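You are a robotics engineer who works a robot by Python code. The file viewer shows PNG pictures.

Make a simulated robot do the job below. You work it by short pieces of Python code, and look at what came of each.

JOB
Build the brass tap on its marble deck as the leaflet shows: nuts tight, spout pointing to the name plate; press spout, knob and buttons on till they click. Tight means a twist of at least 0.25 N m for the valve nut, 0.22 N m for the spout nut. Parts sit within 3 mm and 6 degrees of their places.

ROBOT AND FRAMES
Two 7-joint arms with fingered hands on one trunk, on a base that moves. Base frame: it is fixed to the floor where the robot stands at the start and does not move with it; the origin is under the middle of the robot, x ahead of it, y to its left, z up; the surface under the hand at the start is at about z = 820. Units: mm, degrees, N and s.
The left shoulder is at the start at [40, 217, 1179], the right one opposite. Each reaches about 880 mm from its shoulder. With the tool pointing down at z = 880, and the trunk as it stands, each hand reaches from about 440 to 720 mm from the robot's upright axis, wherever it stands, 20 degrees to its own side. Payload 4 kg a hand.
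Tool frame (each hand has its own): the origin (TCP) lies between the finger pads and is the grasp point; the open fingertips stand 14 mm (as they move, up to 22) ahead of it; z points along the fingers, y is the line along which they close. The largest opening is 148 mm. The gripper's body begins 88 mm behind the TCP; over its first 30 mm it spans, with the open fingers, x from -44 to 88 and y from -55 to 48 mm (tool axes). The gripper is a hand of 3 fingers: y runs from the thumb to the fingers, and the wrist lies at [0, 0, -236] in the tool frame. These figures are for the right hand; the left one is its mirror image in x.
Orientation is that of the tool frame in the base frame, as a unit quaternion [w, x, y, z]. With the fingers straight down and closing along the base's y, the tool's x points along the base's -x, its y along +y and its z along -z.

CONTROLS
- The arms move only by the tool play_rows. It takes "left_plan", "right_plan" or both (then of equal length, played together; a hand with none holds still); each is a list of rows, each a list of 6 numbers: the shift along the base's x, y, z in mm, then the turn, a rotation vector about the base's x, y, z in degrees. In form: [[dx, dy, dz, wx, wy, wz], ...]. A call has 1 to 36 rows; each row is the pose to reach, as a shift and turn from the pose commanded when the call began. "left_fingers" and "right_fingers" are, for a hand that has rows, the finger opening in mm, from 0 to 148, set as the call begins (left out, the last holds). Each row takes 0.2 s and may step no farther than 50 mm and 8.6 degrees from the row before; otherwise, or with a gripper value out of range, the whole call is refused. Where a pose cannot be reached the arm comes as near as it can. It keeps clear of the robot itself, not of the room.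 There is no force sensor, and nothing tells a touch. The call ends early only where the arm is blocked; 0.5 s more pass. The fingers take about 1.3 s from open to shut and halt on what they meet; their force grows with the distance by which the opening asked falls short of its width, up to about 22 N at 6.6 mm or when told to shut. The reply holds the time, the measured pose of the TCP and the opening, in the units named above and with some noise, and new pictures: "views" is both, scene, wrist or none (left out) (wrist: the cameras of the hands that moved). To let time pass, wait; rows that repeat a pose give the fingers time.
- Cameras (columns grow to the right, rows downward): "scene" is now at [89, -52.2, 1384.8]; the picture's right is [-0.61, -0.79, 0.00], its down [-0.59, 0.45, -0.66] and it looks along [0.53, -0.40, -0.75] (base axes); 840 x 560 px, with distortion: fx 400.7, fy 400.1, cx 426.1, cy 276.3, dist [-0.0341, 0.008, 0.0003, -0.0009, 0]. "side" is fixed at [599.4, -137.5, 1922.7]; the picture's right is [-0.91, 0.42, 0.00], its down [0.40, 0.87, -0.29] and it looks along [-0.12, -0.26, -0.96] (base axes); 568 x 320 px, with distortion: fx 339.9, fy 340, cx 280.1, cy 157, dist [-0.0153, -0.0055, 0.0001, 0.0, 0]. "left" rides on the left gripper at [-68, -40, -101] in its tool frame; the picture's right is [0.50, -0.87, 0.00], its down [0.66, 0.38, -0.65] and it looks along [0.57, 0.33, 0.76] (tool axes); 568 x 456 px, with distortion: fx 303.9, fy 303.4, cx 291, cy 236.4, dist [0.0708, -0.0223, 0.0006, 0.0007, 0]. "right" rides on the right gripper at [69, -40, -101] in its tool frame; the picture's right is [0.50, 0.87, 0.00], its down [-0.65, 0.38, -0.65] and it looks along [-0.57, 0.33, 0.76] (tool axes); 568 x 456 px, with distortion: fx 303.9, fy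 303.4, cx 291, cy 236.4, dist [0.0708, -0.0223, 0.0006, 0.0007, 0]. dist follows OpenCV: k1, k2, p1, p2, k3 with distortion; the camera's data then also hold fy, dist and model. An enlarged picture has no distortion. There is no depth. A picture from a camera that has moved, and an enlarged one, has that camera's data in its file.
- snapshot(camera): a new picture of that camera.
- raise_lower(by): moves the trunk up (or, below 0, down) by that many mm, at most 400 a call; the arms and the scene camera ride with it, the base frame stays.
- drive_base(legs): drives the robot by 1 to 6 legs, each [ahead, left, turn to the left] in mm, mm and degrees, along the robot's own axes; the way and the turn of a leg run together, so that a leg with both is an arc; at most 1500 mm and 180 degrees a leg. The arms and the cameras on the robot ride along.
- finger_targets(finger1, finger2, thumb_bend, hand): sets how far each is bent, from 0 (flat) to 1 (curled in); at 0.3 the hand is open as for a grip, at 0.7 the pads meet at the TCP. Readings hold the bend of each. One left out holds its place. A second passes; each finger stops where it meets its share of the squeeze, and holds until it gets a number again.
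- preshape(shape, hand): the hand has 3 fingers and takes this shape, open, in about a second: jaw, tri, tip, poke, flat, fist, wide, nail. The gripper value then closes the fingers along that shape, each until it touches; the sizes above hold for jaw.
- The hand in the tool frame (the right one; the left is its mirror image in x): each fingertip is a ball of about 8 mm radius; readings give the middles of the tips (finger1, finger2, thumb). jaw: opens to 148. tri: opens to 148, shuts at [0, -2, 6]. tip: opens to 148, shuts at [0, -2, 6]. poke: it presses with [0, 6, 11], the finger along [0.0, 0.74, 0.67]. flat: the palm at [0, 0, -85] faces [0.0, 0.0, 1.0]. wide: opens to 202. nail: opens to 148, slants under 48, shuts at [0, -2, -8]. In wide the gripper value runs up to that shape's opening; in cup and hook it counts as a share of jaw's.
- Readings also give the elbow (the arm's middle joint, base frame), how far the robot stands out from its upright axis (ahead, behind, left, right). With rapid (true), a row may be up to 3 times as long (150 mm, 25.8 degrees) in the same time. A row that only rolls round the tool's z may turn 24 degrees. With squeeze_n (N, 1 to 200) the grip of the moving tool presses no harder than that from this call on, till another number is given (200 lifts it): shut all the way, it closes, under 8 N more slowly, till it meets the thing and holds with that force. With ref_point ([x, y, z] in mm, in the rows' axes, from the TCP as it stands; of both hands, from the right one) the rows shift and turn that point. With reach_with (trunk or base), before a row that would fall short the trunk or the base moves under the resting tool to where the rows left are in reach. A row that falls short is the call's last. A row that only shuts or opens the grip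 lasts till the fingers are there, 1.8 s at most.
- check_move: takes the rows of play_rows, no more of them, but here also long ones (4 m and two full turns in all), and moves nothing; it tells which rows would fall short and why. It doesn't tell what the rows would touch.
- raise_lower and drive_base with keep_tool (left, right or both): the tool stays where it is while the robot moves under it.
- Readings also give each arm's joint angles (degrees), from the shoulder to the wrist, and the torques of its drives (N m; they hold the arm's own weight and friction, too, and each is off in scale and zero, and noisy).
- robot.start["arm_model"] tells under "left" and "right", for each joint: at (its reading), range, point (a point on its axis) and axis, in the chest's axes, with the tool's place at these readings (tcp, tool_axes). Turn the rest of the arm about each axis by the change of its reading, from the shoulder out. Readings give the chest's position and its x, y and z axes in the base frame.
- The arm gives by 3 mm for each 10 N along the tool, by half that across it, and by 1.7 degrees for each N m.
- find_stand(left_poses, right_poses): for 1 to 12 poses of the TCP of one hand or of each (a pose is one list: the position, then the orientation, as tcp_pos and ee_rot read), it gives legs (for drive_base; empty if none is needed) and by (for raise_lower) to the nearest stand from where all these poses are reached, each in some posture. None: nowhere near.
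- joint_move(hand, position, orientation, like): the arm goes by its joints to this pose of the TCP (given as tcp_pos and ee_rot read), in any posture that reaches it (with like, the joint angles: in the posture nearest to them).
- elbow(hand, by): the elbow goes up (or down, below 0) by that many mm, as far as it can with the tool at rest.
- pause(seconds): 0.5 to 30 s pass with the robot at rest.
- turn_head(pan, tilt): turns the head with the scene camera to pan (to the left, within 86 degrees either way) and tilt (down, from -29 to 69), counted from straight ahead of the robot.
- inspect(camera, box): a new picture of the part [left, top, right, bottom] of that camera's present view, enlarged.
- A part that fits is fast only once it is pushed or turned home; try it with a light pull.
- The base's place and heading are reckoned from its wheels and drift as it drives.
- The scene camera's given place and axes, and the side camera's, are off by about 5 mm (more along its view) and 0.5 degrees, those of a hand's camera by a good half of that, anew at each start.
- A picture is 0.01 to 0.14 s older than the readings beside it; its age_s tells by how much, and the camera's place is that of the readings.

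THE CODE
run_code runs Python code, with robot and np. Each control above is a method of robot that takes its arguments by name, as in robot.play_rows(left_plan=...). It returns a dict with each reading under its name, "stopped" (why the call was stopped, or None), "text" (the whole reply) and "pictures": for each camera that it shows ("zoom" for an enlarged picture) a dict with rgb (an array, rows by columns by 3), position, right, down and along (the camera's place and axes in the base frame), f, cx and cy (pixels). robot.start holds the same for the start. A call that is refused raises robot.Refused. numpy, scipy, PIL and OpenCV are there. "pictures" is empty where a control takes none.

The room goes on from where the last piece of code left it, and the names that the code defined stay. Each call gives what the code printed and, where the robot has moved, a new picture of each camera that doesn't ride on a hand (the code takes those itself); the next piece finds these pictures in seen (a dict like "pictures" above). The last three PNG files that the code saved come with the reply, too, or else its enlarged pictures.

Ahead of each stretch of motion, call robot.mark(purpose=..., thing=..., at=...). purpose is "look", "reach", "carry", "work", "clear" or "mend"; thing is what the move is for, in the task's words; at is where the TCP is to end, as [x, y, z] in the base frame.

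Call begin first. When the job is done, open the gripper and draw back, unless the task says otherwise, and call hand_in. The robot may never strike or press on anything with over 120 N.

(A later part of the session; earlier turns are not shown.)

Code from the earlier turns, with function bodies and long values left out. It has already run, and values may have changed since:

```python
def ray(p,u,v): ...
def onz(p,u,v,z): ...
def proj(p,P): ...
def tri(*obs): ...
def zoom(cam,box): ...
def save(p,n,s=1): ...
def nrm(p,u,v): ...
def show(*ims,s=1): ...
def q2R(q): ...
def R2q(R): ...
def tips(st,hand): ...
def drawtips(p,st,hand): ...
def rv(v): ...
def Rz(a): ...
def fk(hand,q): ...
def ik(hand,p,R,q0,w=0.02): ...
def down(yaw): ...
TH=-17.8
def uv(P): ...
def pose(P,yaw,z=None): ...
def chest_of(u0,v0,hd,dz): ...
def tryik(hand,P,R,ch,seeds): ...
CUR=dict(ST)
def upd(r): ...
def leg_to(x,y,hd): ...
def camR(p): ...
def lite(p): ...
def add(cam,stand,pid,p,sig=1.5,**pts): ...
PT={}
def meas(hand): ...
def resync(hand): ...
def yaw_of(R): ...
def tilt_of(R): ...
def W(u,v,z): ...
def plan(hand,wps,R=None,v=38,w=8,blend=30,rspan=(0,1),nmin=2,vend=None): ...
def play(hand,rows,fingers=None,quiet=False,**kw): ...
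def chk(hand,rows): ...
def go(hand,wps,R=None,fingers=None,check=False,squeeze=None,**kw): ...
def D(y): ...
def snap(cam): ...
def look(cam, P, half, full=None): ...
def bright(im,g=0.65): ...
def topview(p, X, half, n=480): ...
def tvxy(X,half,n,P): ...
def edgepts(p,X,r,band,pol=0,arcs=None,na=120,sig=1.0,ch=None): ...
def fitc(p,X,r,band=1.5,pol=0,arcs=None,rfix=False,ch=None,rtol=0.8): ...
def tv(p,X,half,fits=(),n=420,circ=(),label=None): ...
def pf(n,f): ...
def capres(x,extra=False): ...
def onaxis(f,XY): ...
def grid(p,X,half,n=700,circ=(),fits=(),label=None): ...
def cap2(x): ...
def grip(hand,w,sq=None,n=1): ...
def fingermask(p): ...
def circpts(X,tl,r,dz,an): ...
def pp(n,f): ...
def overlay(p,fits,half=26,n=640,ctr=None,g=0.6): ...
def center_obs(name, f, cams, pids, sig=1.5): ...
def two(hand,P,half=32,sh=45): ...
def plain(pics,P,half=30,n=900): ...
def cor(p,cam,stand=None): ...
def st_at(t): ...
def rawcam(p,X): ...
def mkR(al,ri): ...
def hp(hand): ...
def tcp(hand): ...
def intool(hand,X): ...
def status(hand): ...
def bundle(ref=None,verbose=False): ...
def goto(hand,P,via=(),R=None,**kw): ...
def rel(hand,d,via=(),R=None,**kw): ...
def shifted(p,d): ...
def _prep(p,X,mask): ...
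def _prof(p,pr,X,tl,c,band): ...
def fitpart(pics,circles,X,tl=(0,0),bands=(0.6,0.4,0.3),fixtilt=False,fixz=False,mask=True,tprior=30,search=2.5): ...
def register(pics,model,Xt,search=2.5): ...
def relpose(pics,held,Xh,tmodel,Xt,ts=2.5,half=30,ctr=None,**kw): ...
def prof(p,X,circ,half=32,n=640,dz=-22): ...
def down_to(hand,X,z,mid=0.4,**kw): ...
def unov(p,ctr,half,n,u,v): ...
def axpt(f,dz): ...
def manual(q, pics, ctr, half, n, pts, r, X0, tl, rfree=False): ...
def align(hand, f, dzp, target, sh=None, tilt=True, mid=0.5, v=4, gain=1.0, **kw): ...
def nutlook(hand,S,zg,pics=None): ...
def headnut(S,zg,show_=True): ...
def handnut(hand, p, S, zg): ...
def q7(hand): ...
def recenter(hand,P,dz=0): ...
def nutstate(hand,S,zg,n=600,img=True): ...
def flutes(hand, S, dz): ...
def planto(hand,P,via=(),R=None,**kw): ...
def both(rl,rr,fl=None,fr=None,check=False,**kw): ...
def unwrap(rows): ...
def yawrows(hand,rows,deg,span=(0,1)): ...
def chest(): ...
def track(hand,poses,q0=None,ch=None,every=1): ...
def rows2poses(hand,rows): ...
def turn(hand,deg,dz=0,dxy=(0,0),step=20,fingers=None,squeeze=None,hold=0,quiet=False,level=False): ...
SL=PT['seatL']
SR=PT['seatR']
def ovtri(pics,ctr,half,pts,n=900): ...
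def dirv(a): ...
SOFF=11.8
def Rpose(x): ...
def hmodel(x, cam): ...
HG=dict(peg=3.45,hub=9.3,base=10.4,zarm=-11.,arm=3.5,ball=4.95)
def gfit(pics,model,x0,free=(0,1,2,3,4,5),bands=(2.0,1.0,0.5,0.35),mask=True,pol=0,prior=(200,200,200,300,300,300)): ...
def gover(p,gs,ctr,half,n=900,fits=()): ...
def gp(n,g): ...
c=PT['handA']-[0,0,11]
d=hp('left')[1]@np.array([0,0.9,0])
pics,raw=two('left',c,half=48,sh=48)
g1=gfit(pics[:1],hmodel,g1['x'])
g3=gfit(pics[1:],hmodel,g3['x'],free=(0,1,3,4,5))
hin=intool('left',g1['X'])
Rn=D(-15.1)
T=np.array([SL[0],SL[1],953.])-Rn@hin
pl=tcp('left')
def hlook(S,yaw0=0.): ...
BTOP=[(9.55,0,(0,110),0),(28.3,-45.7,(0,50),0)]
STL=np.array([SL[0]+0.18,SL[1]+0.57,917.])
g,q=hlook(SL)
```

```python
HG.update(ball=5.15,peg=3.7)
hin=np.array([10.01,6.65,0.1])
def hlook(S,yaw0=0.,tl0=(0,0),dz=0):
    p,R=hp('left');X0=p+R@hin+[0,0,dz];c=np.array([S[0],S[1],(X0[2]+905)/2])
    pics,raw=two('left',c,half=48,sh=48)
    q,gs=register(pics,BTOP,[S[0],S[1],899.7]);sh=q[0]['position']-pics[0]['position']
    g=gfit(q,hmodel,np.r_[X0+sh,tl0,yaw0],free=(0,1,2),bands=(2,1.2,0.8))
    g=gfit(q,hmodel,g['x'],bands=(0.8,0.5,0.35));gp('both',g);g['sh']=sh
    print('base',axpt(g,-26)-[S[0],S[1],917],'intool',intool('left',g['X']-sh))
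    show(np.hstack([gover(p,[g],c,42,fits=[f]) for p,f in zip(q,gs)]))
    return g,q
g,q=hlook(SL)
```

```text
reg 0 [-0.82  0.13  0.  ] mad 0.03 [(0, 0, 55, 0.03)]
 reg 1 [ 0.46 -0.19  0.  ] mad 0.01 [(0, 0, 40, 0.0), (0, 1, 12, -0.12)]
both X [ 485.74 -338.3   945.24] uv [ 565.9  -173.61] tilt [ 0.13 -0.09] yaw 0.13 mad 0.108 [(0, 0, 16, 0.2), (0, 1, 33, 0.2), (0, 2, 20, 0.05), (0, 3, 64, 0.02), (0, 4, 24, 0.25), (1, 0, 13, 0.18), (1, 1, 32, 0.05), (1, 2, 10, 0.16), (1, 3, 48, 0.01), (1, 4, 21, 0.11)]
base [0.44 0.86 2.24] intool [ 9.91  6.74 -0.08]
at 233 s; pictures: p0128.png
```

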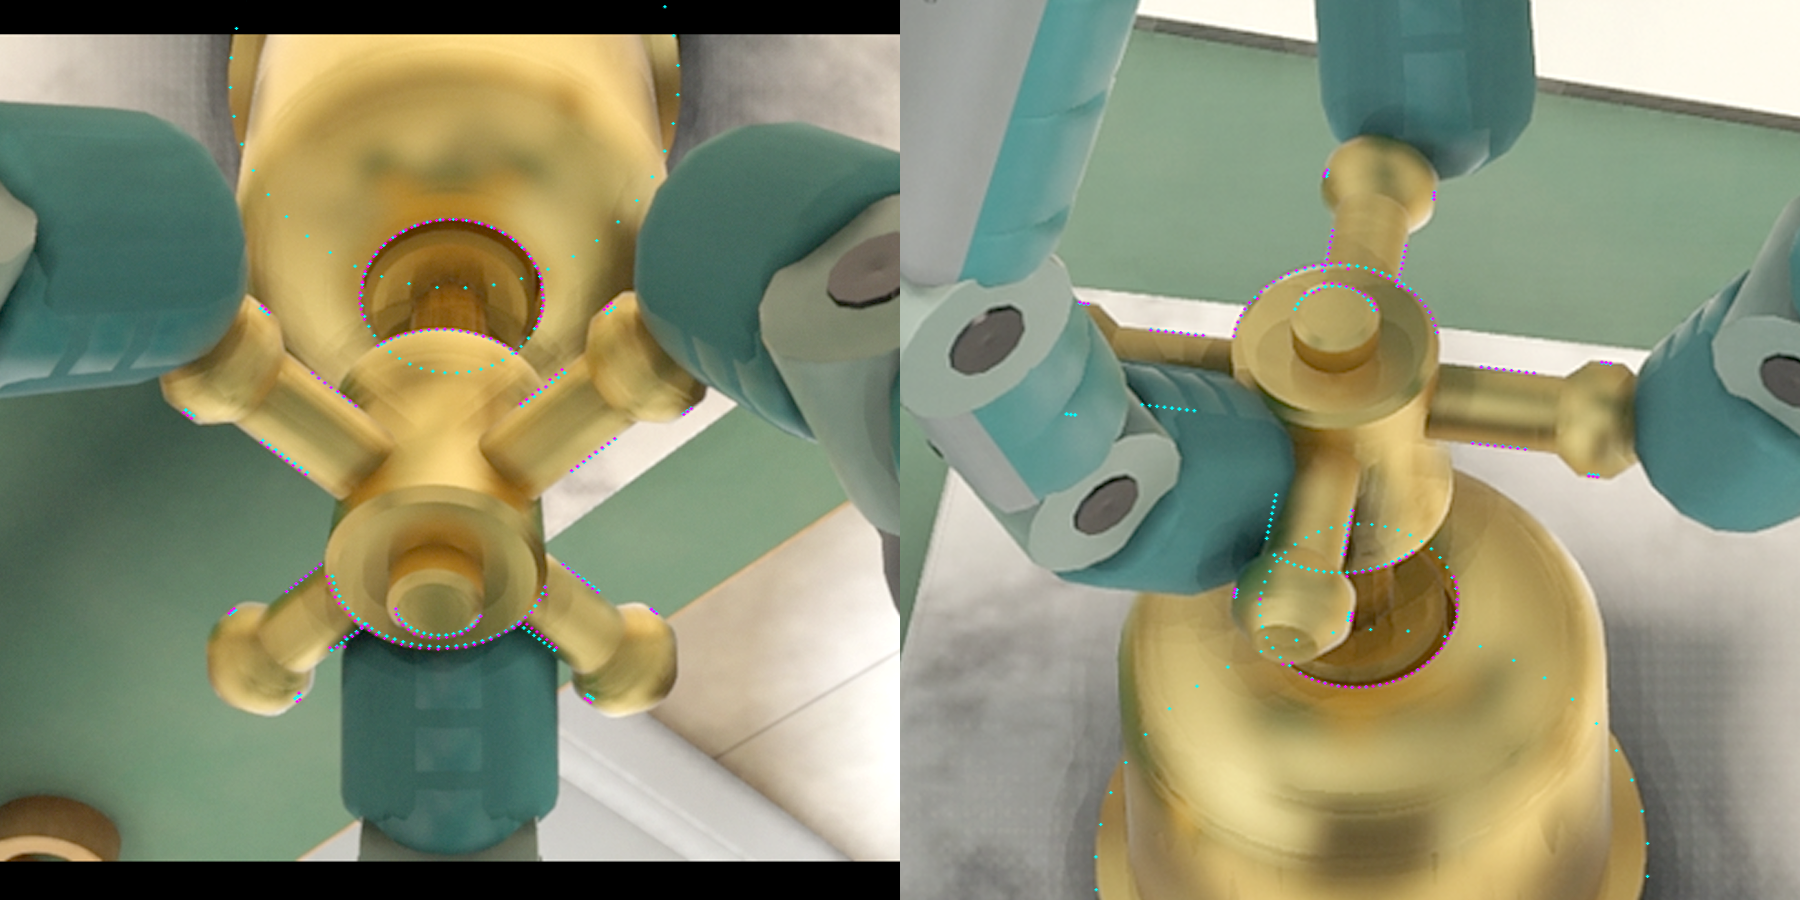

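```python
rel('left',[-0.3,-0.3,-9],via=[[-0.3,-0.3,-1]],v=2.2,blend=0.5)
g,q=hlook(SL)
```

```text
t=235.0 left p=[ 490.03 -349.23  936.02] lag=[1.3  1.1  1.34] yaw'=-15.1 tilt=[-0.8   1.49] w=37.8 q=[ 104.   21. -109.  110. -107.   88.  -45.] elbow_uv=[ 528.   73. 1252.]
   tips=[[-23.2, 13.4, 5.2], [24.5, 13.5, 5.4], [0.5, -25.2, 5.4]] tq=[17.54, -0.15, 6.16, -0.68, -0.14, -0.07, 0.1]
 reg 0 [-0.53  0.55  0.  ] mad 0.03 [(0, 0, 46, -0.02)]
 reg 1 [ 0.55 -0.23  0.  ] mad 0.02 [(0, 0, 25, 0.01), (0, 1, 11, -0.06)]
both X [ 485.52 -338.29  935.73] uv [ 565.69 -173.68] tilt [0.24 0.02] yaw 0.84 mad 0.118 [(0, 0, 16, 0.26), (0, 1, 33, 0.28), (0, 2, 20, 0.04), (0, 3, 61, 0.02), (0, 4, 24, 0.21), (1, 0, 14, 0.1), (1, 1, 28, -0.01), (1, 2, 10, 0.12), (1, 3, 48, 0.02), (1, 4, 21, 0.12)]
base [ 0.17  0.81 -7.27] intool [10.47  6.9   0.65]
at 235 s; pictures: scene, side, p0129.png
```

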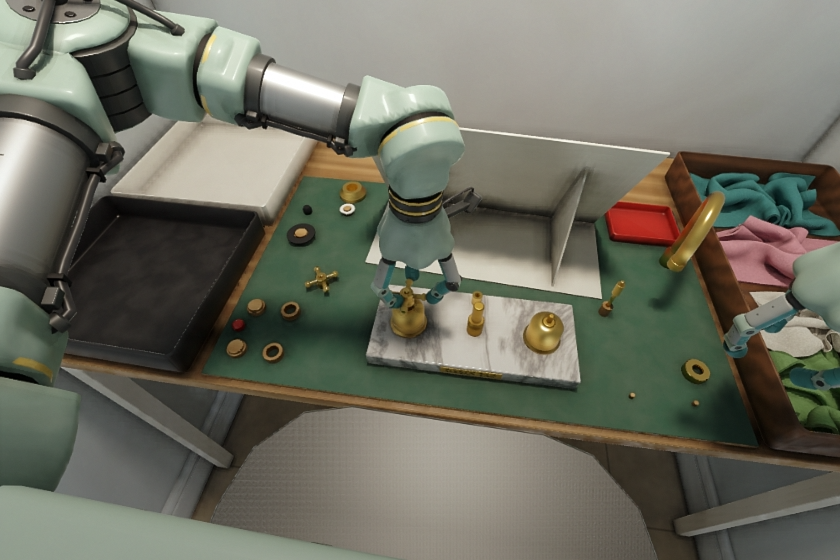

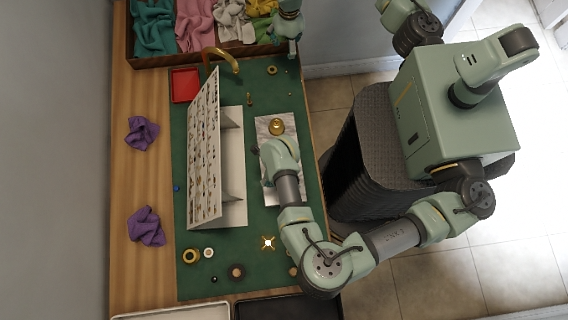

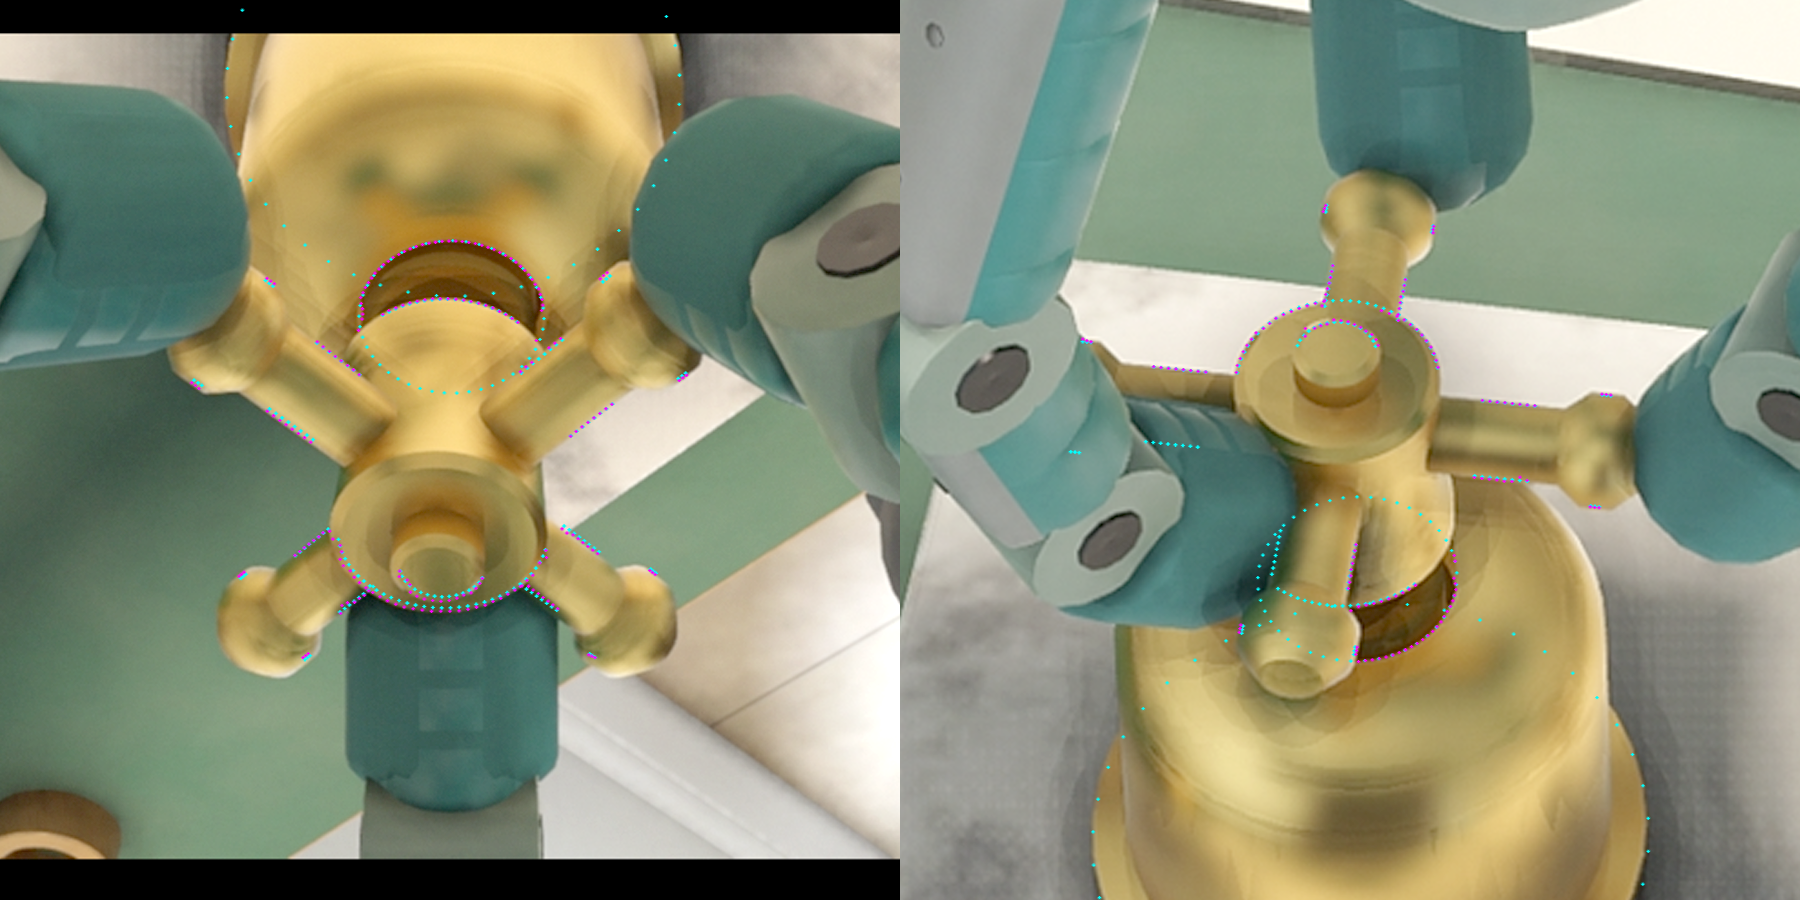

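```python
rel('left',[0,0,-9],v=2.2)
g,q=hlook(SL,dz=0.3)
```

```text
t=236.6 left p=[ 490.4  -350.79  926.63] lag=[1.   1.3  1.34] yaw'=-15.1 tilt=[-0.81  1.57] w=37.9 q=[ 103.   21. -109.  110. -108.   88.  -45.] elbow_uv=[ 529.   76. 1247.]
   tips=[[-23.2, 13.4, 5.2], [24.5, 13.5, 5.4], [0.5, -25.2, 5.4]] tq=[18.0, -0.67, 6.23, -0.54, -0.09, -0.26, 0.1]
 reg 0 [0.36 0.1  0.  ] mad 0.07 [(0, 0, 39, 0.01)]
 reg 1 [ 2.26 -0.68  0.  ] mad 0.14 [(0, 0, 21, 0.03), (0, 1, 18, -0.01)]
both X [ 484.64 -338.16  925.64] uv [ 564.82 -173.81] tilt [-0.58  0.41] yaw 0.50 mad 0.135 [(0, 0, 16, 0.18), (0, 1, 34, 0.2), (0, 2, 20, 0.13), (0, 3, 64, -0.01), (0, 4, 23, 0.1), (1, 0, 12, 0.28), (1, 1, 30, -0.04), (1, 2, 13, 0.06), (1, 3, 48, 0.06), (1, 4, 21, 0.17)]
base [ -0.34   0.77 -17.36] intool [11.42  7.75  1.42]
at 237 s; pictures: scene, side, p0130.png
```

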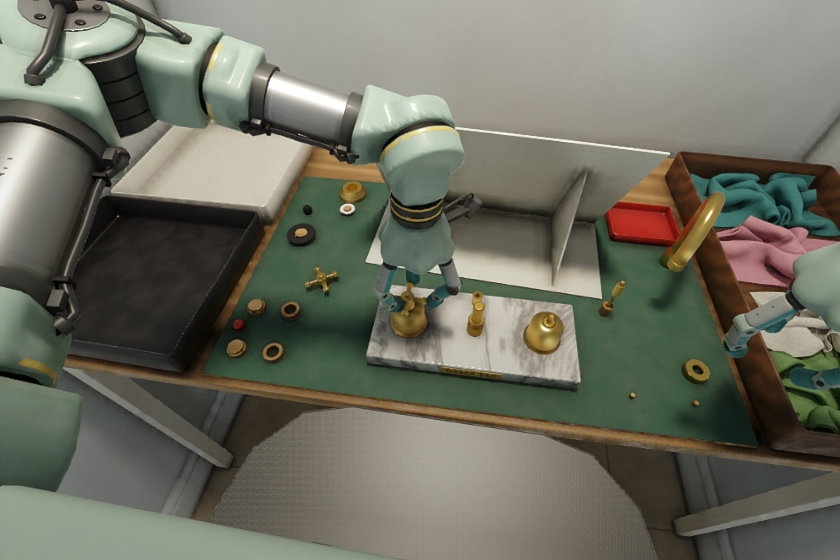

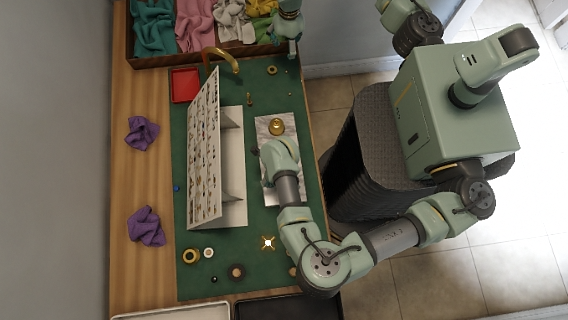

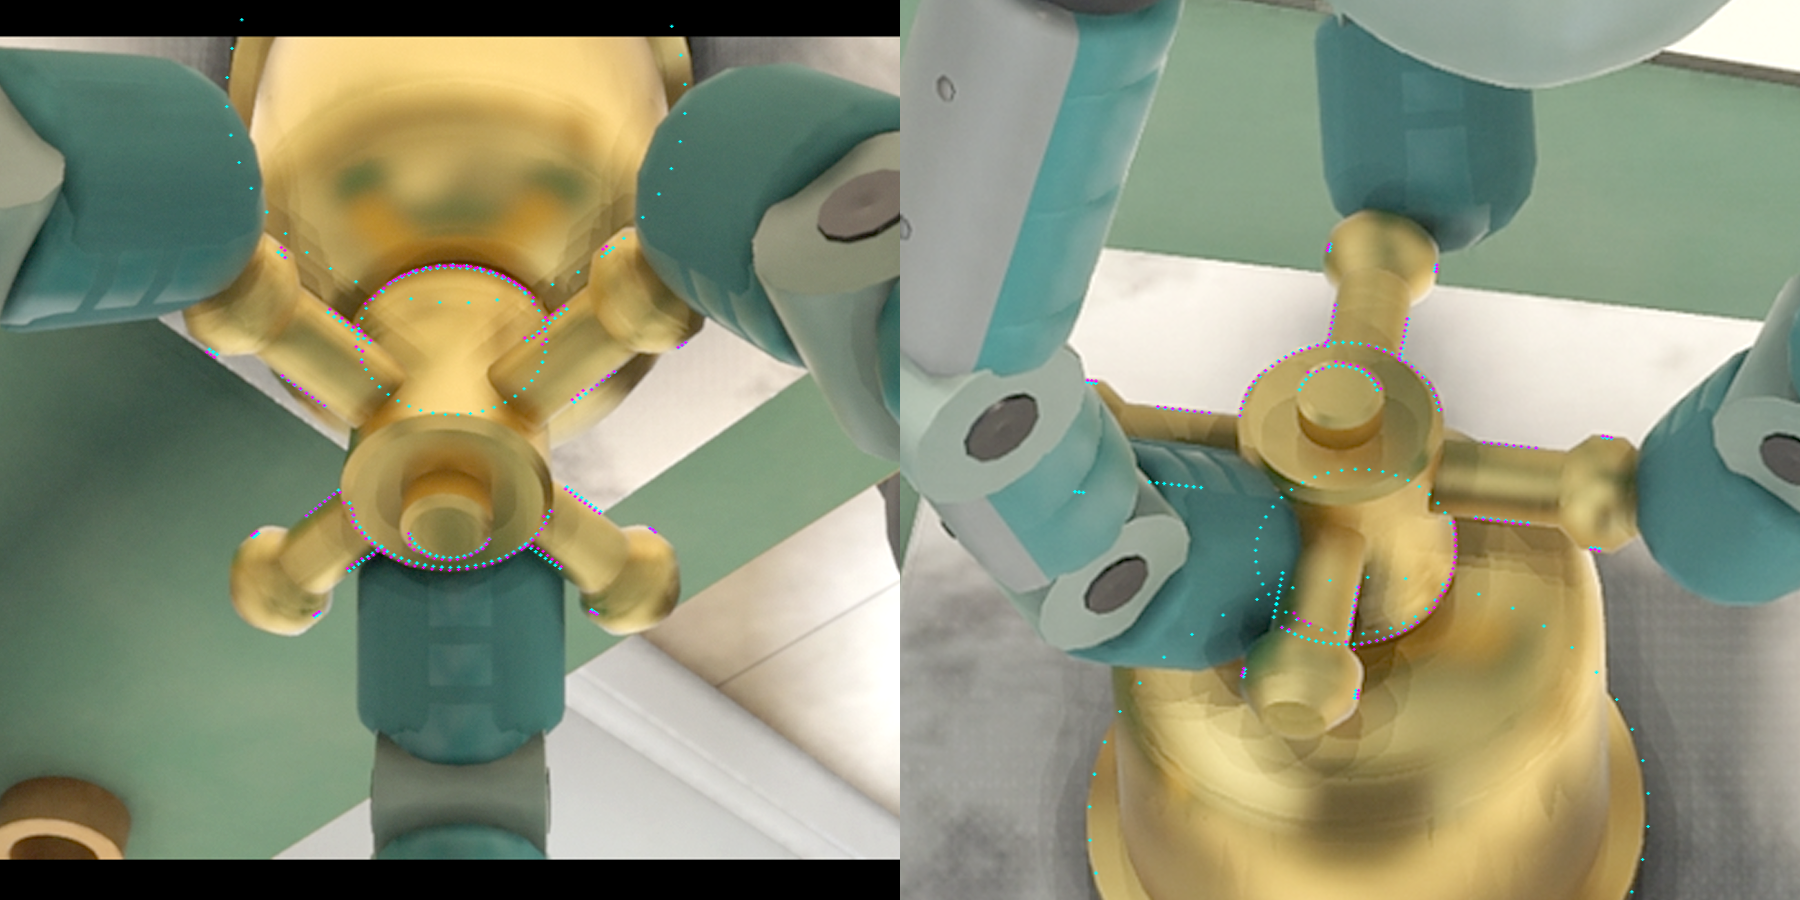

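```python
HB=PT['handB']-SOFF*dirv(170.7);HB[2]=885;pl=tcp('left')
rows=planto('left',HB,via=[[pl[0],pl[1],972],(pl+HB)/2*[1,1,0]+[0,0,962],[HB[0],HB[1],925]],R=D(20.7),v=34,blend=22,rspan=(0.2,0.92))
rows=np.r_[np.zeros((3,6)),rows]
print(np.array([uv(P).round() for P,R in rows2poses('left',rows)]).astype(int).tolist())
r=chk('left',rows)
if 'every row is in reach' in r['text']:
    robot.mark(purpose='reach',thing='cross handle',at=[float(HB[0]),float(HB[1]),851.])
    play('left',rows,52)
    c=PT['handB']-[0,0,11]
    pics,raw=two('left',c,half=48,sh=48)
    g1=gfit(pics[:1],hmodel,np.r_[PT['handB'],0,0,35.7],free=(0,1,5));gp('hand',g1)
    g2=gfit(pics[1:],hmodel,np.r_[PT['handB'],0,0,35.7],free=(0,1,5));gp('scene',g2)
    c2=np.array([SL[0],SL[1],905.]);p=cor(look('scene',c2,55),'scene');q,gs=register([p],[(28.3,-45.7,(0,80),0)],[SL[0],SL[1],899.7])
    g4=gfit(q,hmodel,np.r_[STL[:2],926.5,0,0,0.3],free=(0,1,2,5));gp('left handle',g4)
    show(np.hstack([gover(pics[0],[g1],c,40,n=900),gover(q[0],[g4],c2,45,n=900,fits=gs)]))
```

```text
[[574, -185, 926], [574, -185, 926], [574, -185, 926], [574, -185, 939], [576, -180, 965], [589, -150, 967], [603, -120, 964], [616, -89, 957], [629, -60, 945], [642, -32, 933], [650, -13, 913], [650, -12, 894], [650, -12, 884]]
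13 every row is in reach
left fingertips at the last pose, as now bent (base frame): [[637.0, -196.0, 880.0], [590.0, -198.0, 879.0], [616.0, -236.0, 879.0]]
t=241.0 left p=[ 614.83 -207.95  885.29] lag=[-0.07  1.13  1.76] yaw'=20.6 tilt=[0.08 0.13] w=51.3 q=[  99.   42. -114.  100. -111.   85.  -37.] elbow_uv=[ 477.  189. 1210.]
   tips=[[-28.6, 16.3, 6.0], [30.0, 16.7, 5.7], [0.2, -33.7, 6.4]] tq=[18.13, -1.65, 6.45, -0.21, 0.03, -0.19, 0.1]
hand X [ 606.13 -204.52  852.4 ] uv [639.63  -9.44] tilt [0. 0.] yaw 35.69 mad 0.129 [(0, 0, 16, 0.07), (0, 1, 34, -0.14), (0, 2, 17, -0.13), (0, 3, 63, 0.06), (0, 4, 24, 0.07)]
scene X [ 605.03 -204.54  852.4 ] uv [638.59  -9.79] tilt [0. 0.] yaw 35.62 mad 0.070 [(0, 0, 16, -0.07), (0, 1, 26, 0.0), (0, 2, 9, 0.02), (0, 3, 54, 0.07), (0, 4, 21, 0.09)]
 reg 0 [ 0.66 -0.21  0.  ] mad 0.05 [(0, 0, 39, -0.01)]
left handle X [ 478.59 -337.71  935.75] uv [ 558.91 -175.24] tilt [0. 0.] yaw 0.82 mad 0.066 [(0, 0, 7, -0.24), (0, 1, 34, -0.07), (0, 2, 12, 0.14), (0, 3, 64, 0.04), (0, 4, 24, 0.09)]
at 241 s; pictures: scene, side, p0131.png
```

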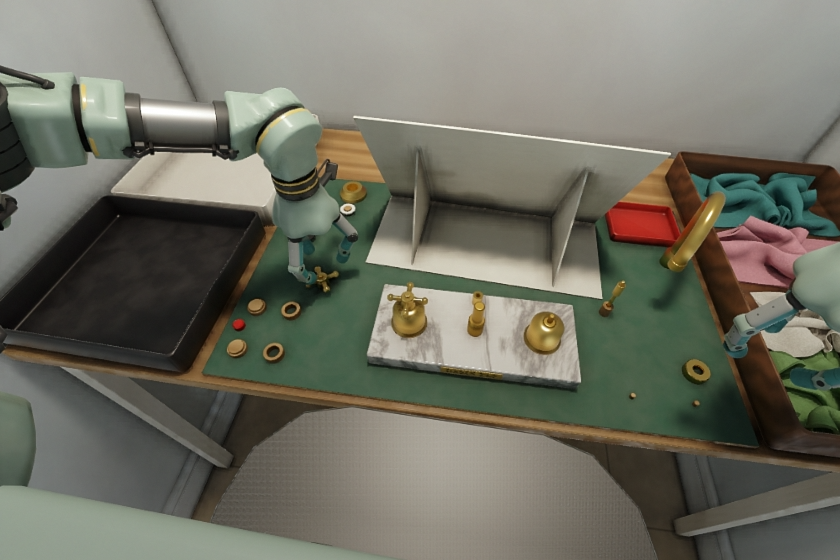

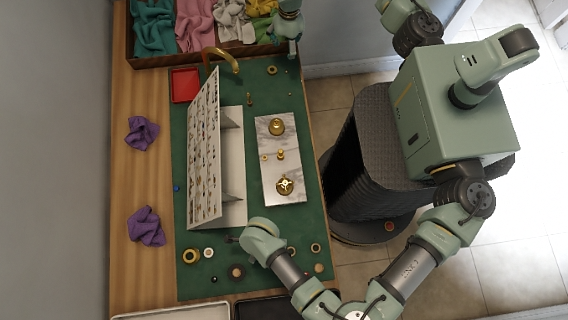

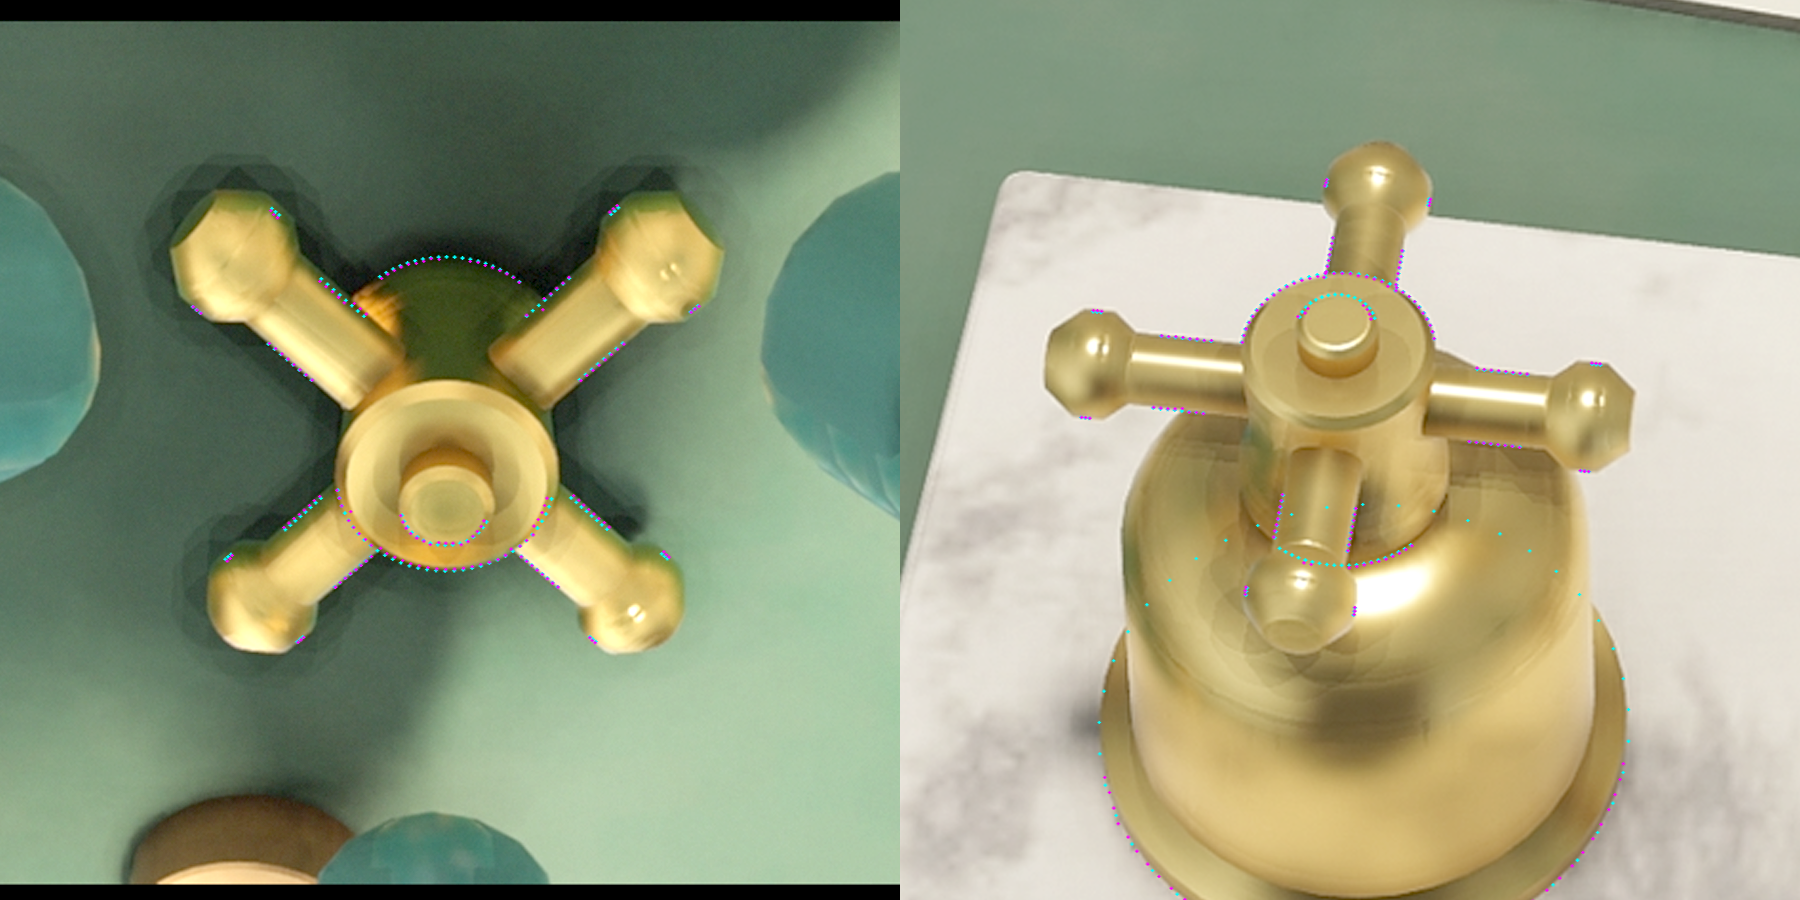

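```python
T=g1['X']-SOFF*dirv(135+g1['yaw'])
down_to('left',T,851.3,v=12)
pics,raw=two('left',c,half=48,sh=48)
g1=gfit(pics[:1],hmodel,g1['x'],free=(0,1,5));gp('hand',g1);it=intool('left',g1['X']);print('intool',it,'want (10.2,6.2)')
show(np.hstack([gover(pics[0],[g1],c,45),gover(pics[1],[],c,45)]))
```

```text
shift [  1.8   -1.95 -33.99]
t=242.5 left p=[ 615.17 -210.93  851.83] lag=[ 0.23 -0.02  1.65] yaw'=20.7 tilt=[0.06 0.01] w=51.3 q=[  95.   40. -114.   97. -113.   82.  -36.] elbow_uv=[ 481.  186. 1190.]
   tips=[[-28.6, 16.3, 6.0], [30.0, 16.7, 5.7], [0.2, -33.7, 6.4]] tq=[17.68, -0.16, 6.33, 0.31, -0.14, -0.38, 0.1]
hand X [ 603.73 -204.29  852.4 ] uv [637.28  -9.95] tilt [0. 0.] yaw 35.63 mad 0.097 [(0, 0, 14, 0.15), (0, 1, 32, -0.01), (0, 2, 5, -0.2), (0, 3, 63, 0.11), (0, 4, 21, 0.1)]
intool [11.09  7.21 -0.58] want (10.2,6.2)
at 243 s; pictures: scene, side, p0132.png
```

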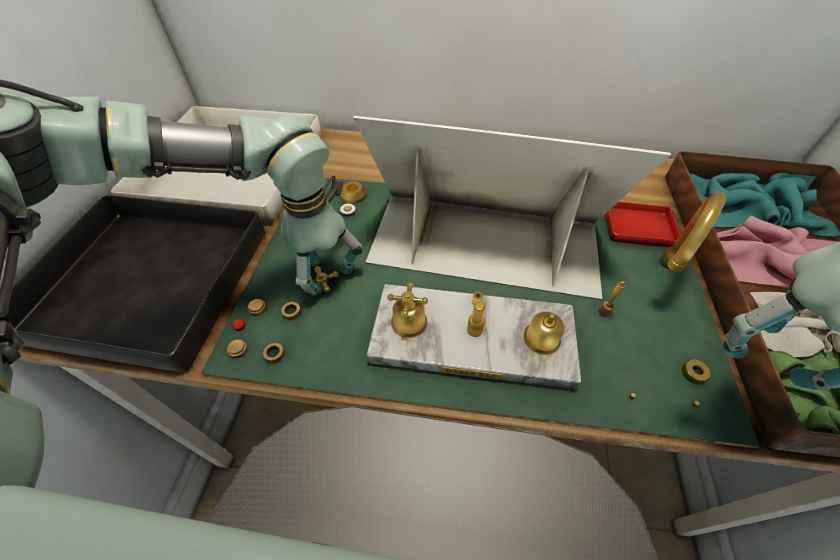

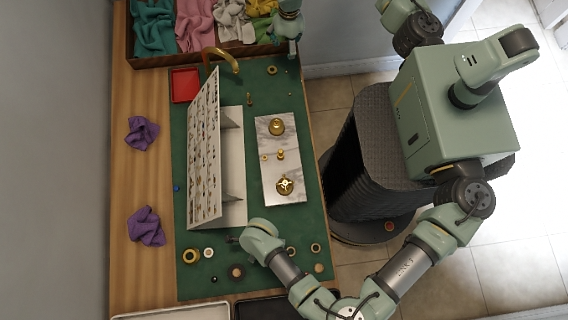

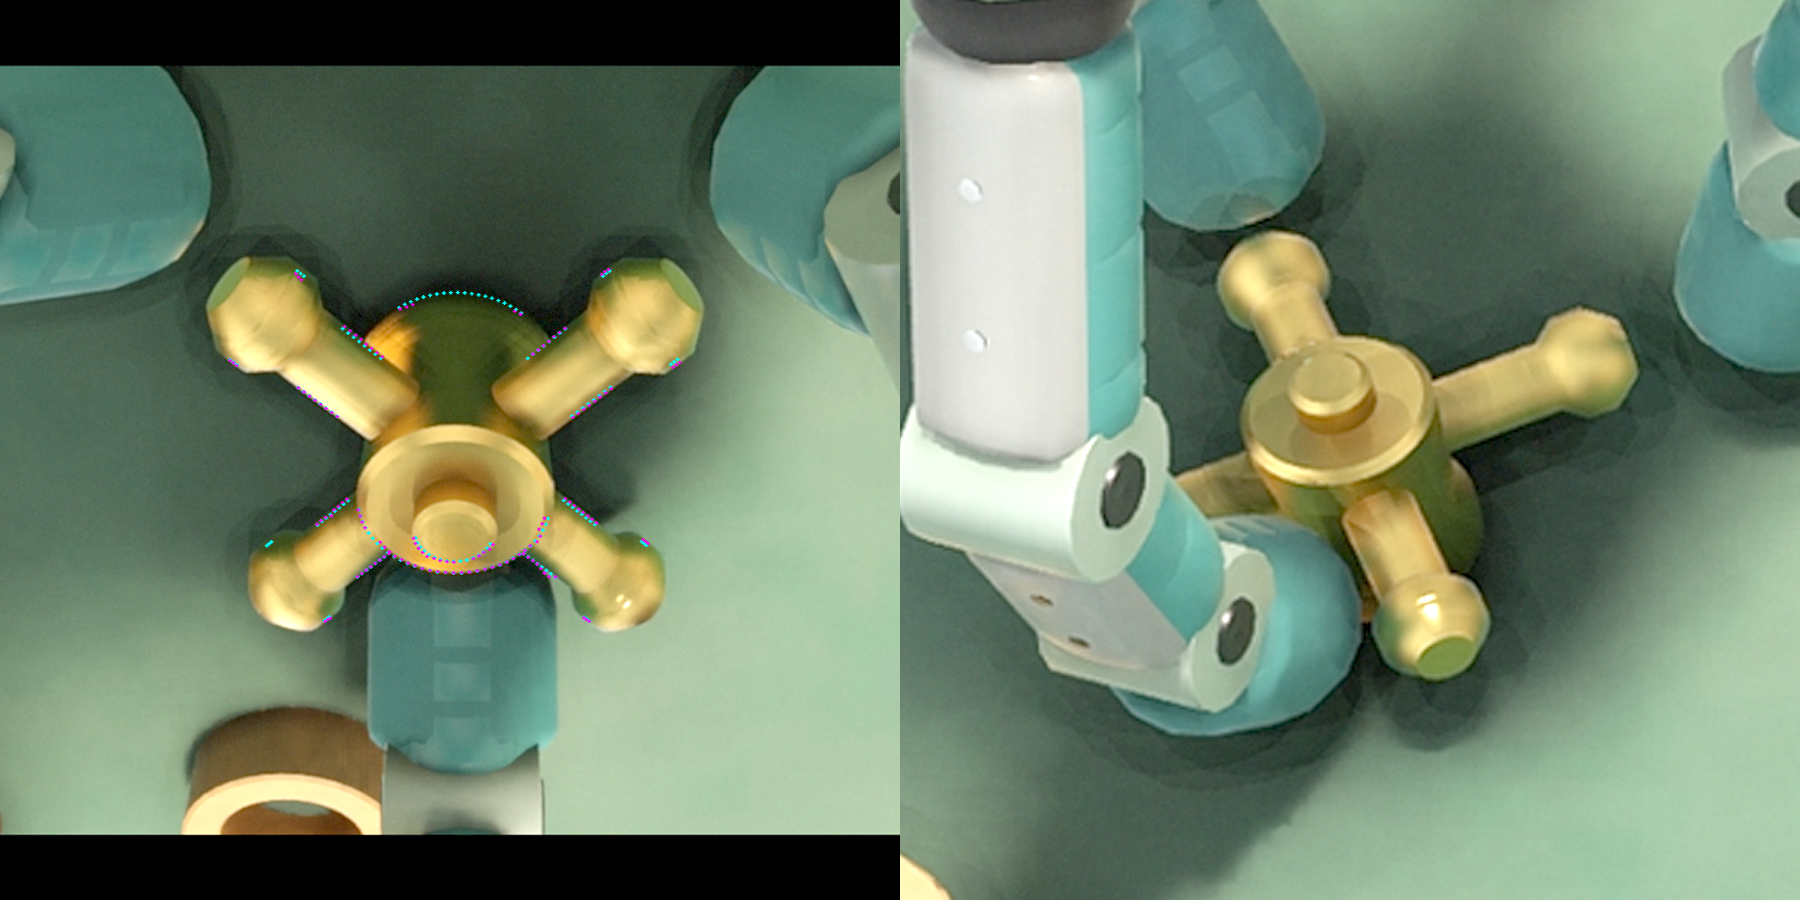

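```python
d=hp('left')[1]@np.array([0.9,0.7,0]);d[2]=0
play('left',[np.r_[d,0,0,0]]*8,fingers=0,squeeze_n=7)
pics,raw=two('left',c,half=48,sh=48)
g1=gfit(pics[:1],hmodel,g1['x'],free=(0,1,3,4,5));gp('hand',g1);hin=intool('left',g1['X']);print('intool',hin)
show(np.hstack([gover(pics[0],[g1],c,45),gover(pics[1],[],c,45)]))
# clearance model, in table coordinates
def seg(a,b,r,st=6):
    a=np.array(a,float);b=np.array(b,float);n=int(np.linalg.norm(b-a)/st)+2
    return np.c_[a+(b-a)*np.linspace(0,1,n)[:,None],np.full(n,r)]
def quad(a,b,c,d,r=2,st=8):
    a,b,c,d=map(lambda x:np.array(x,float),(a,b,c,d));n=int(np.linalg.norm(b-a)/st)+2
    return np.concatenate([seg(a+(b-a)*t,d+(c-d)*t,r,st) for t in np.linspace(0,1,n)])
def cross(u,v): return np.concatenate([seg((u-25,v,915.5),(u+25,v,915.5),5),seg((u,v-25,915.5),(u,v+25,915.5),5),seg((u,v,900),(u,v,921),10),seg((u,v,865),(u,v,877),25)])
OBS={'leaflet':quad((737,-74.6,1092),(714,-492,1093),(866,-504,828),(889,-82,828)),
 'blacktray':seg((470,150,866),(760,150,866),4),
 'valveL':cross(566,-174.5),'post':seg((566,-276,855),(566,-276,913),9),'guide':seg((618,-276,855),(618,-276,868),8),
 'valveR':np.r_[seg((566.4,-378,865),(566.4,-378,877),25),seg((566.4,-378,895),(566.4,-378,913),4)],'rod':seg((647,-491,830),(647,-491,906),6)}
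def handsph(hand,w):
    sx=-1 if hand=='left' else 1;S=[seg((0,0,-135),(0,0,-236),52,15),[[sx*68,-40,-105,24]],[[sx*50,-29,-135,15]],[[sx*80,-47,-120,14]]]
    for a in (30,150,270):
        e=np.array([np.cos(np.radians(a)),np.sin(np.radians(a)),0]);z=np.array([0,0,1.]);h=w/2
        pts=[e*(h+13)+z*9.5,e*(h+28)-z*11,e*(h+39)-z*41,e*36-z*92]
        S+=[seg(pts[i],pts[i+1],11,8) for i in range(3)]
    return np.concatenate(S)
def clear(hand,poses,w,held=None,arm=False,q0=None,ch=None,skip=(),thr=40):
    H=handsph(hand,w);H=H if held is None else np.r_[H,held];best={}
    o,Rc=chest() if ch is None else ch;q=np.array(CUR[hand+'_joint angles'] if q0 is None else q0,float)
    for i,(P,R) in enumerate(poses):
        S=np.c_[(H[:,:3]@R.T+P)@Rz(-TH).T,H[:,3]]
        if arm:
            q,e=ik(hand,Rc.T@(P-o),Rc.T@R,q);pts=(fk(hand,q)[2]@Rc.T+o)@Rz(-TH).T
            S=np.r_[S,seg(pts[3],pts[5],55,15),seg(pts[1],pts[3],65,20)]
        for k,O in OBS.items():
            if k in skip: continue
            dd=np.linalg.norm(S[:,None,:3]-O[None,:,:3],axis=2)-S[:,None,3]-O[None,:,3];m=dd.min()
            if m<best.get(k,(1e9,))[0]: j=np.unravel_index(dd.argmin(),dd.shape)[0];best[k]=(round(float(m),1),i,S[j,:3].round().astype(int).tolist())
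    print({k:v for k,v in best.items() if v[0]<thr});return best
def dens(hand,rows):
    rows=np.r_[np.zeros((1,6)),rows];r2=np.concatenate([[a+(b-a)*t for t in (0.5,1)] for a,b in zip(rows[:-1],rows[1:])]);return rows2poses(hand,r2)
Rn=D(yaw_of(hp('left')[1])-TH+90.2-g1['yaw']);T=np.array([SR[0],SR[1],953.])-Rn@hin;pl=tcp('left')
rows=planto('left',T,via=[[pl[0],pl[1],915],W(580,-70,975),W(572,-300,975)],R=Rn,v=36,blend=35,rspan=(0.15,0.9))
print(np.array([uv(P).round() for P,R in rows2poses('left',rows)]).astype(int).tolist())
HELD=seg(hin+[0,0,6],hin+[0,0,17],11)
clear('left',dens('left',rows),39,HELD,arm=True);r=chk('left',rows)
```

```text
t=244.7 left p=[ 614.81 -210.05  851.37] lag=[0.66 1.23 1.05] yaw'=20.8 tilt=[0.06 0.07] w=38.9 q=[  95.   41. -114.   98. -113.   81.  -36.] elbow_uv=[ 475.  186. 1191.]
   tips=[[-24.4, 13.0, 5.1], [23.8, 13.9, 5.0], [0.4, -26.9, 5.5]] tq=[18.38, -0.56, 6.23, 0.04, -0.03, -0.26, 0.07]
hand X [ 604.69 -204.52  852.4 ] uv [638.27  -9.88] tilt [-0.89  0.99] yaw 36.27 mad 0.108 [(0, 0, 16, -0.08), (0, 1, 32, -0.06), (0, 2, 18, -0.12), (0, 3, 64, -0.03), (0, 4, 24, 0.01)]
intool [ 9.81  6.04 -1.04]
[[651, -13, 864], [650, -13, 890], [640, -21, 921], [620, -38, 941], [598, -56, 959], [583, -83, 972], [579, -116, 974], [578, -149, 974], [577, -183, 974], [576, -216, 974], [574, -249, 974], [573, -283, 974], [573, -316, 969], [574, -343, 960], [575, -361, 954], [575, -370, 951]]
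{'leaflet': (31.8, 7, [712, -45, 1061]), 'valveL': (16.8, 16, [566, -169, 958]), 'post': (25.3, 22, [564, -272, 958]), 'valveR': (7.4, 31, [567, -378, 935])}
16 every row is in reach
left fingertips at the last pose, as now bent (base frame): [[437.0, -502.0, 947.0], [409.0, -541.0, 946.0], [457.0, -544.0, 946.0]]
at 245 s; pictures: scene, side, p0133.png
```

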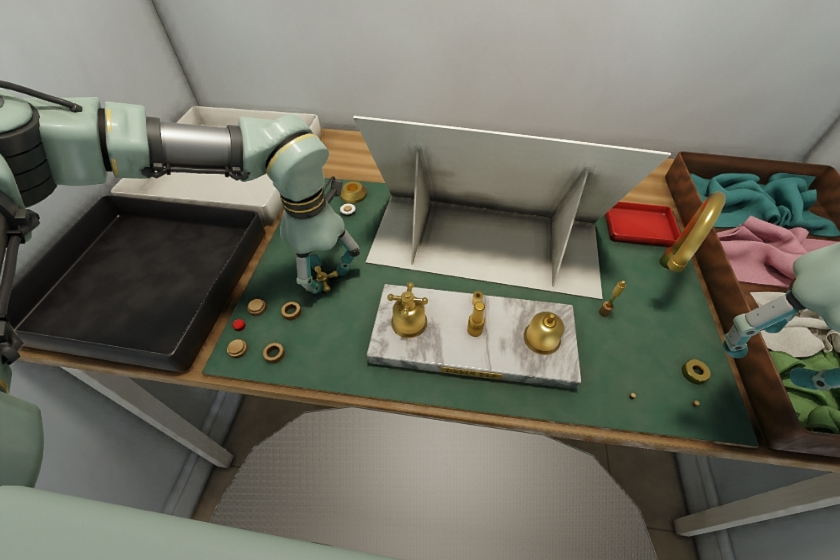

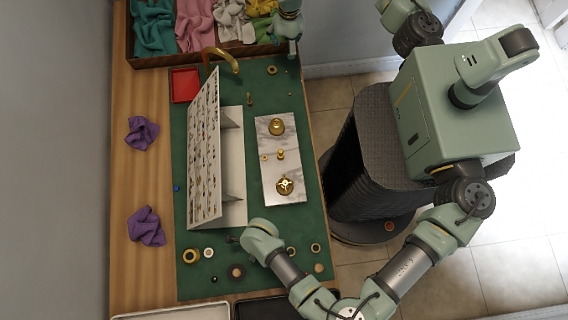

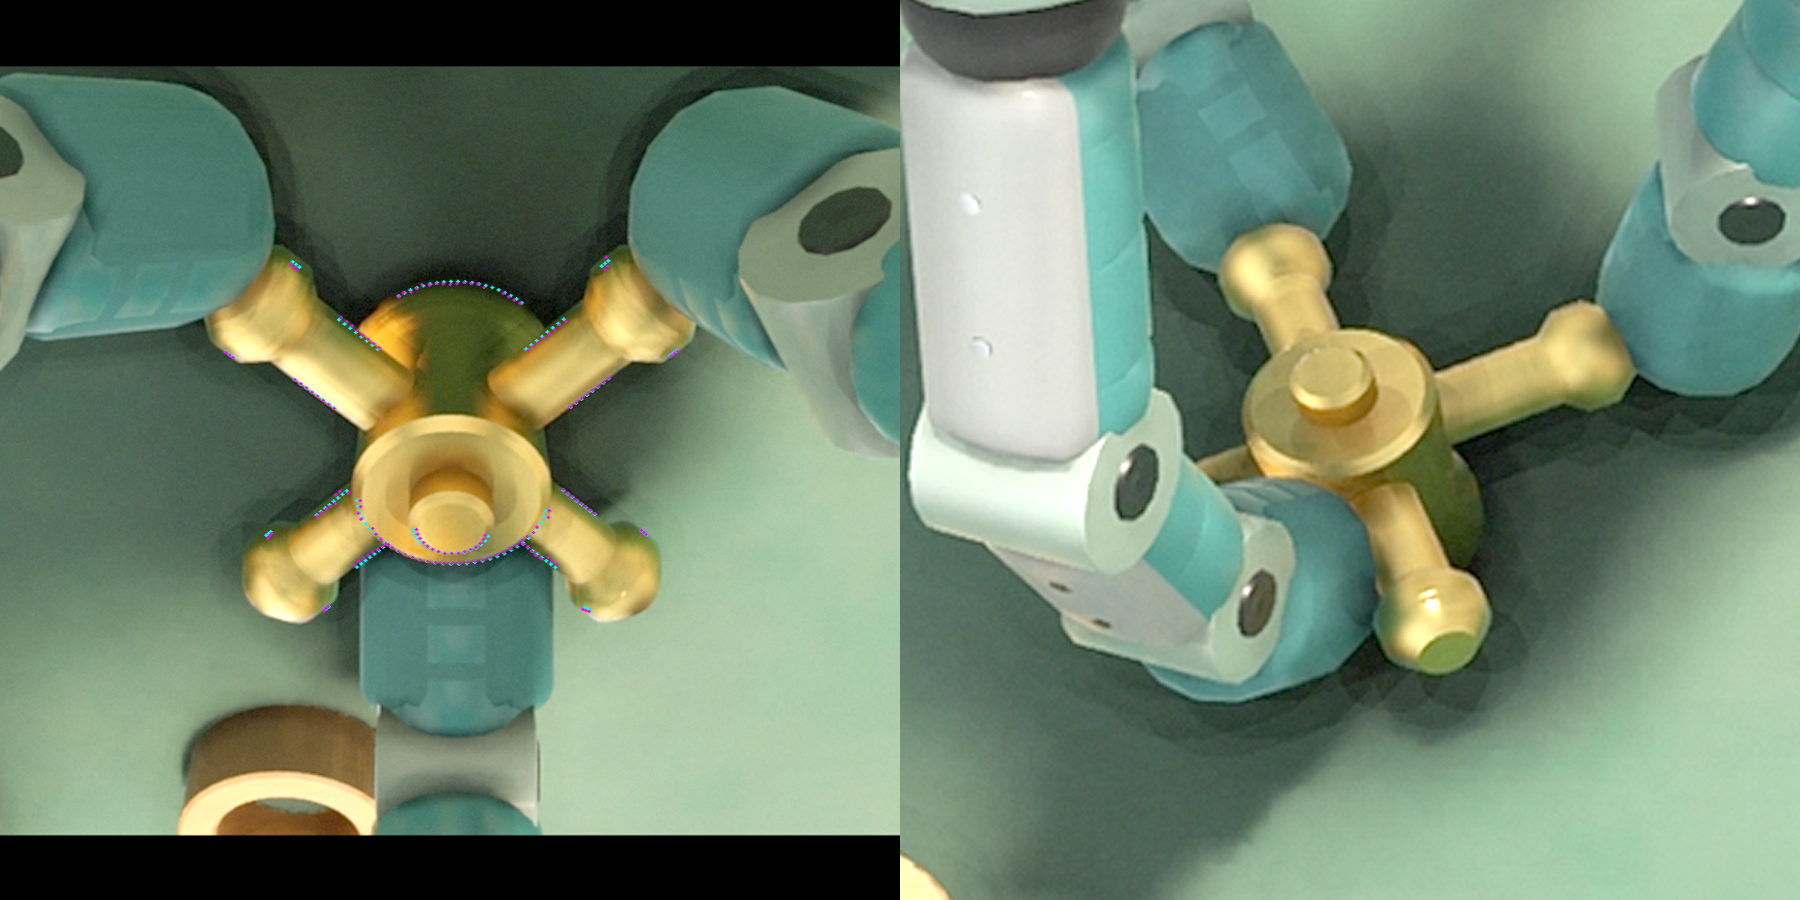

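```python
robot.mark(purpose='carry',thing='cross handle',at=[float(T[0]),float(T[1]),927.])
play('left',rows)
hin=np.array([9.9,6.3,-0.3])
g,q=hlook(SR)
```

```text
t=248.9 left p=[ 433.65 -527.95  953.71] lag=[0.28 0.62 1.67] yaw'=74.8 tilt=[0.09 0.11] w=0.0 q=[  98.   -5.  -98.   85. -112.   98.   44.] elbow_uv=[ 541.  -95. 1223.]
   tips=[[-5.5, 4.4, 5.3], [6.3, 3.8, 6.3], [0.0, -6.3, 6.4]] tq=[17.81, 1.24, 6.2, -0.48, -0.16, -0.35, 0.1]
 reg 0 [-1.99  1.26  0.  ] mad 0.01 [(0, 0, 27, -0.01)]
 reg 1 [-0.15 -0.67  0.  ] mad 0.08 [(0, 0, 43, 0.05), (0, 1, 18, -0.17)]
both X [ 426.73 -532.48  956.24] uv [ 569.08 -376.54] tilt [0.64 1.45] yaw 0.36 mad 0.137 [(0, 2, 13, 0.03), (0, 3, 20, 0.12), (0, 4, 18, 0.07), (1, 1, 6, 0.22), (1, 2, 20, -0.04), (1, 3, 9, -0.12), (1, 4, 14, -0.07)]
base [ 2.73 -0.51 13.25] intool [ 7.59  5.69 -2.55]
at 249 s; pictures: scene, side, p0134.png
```

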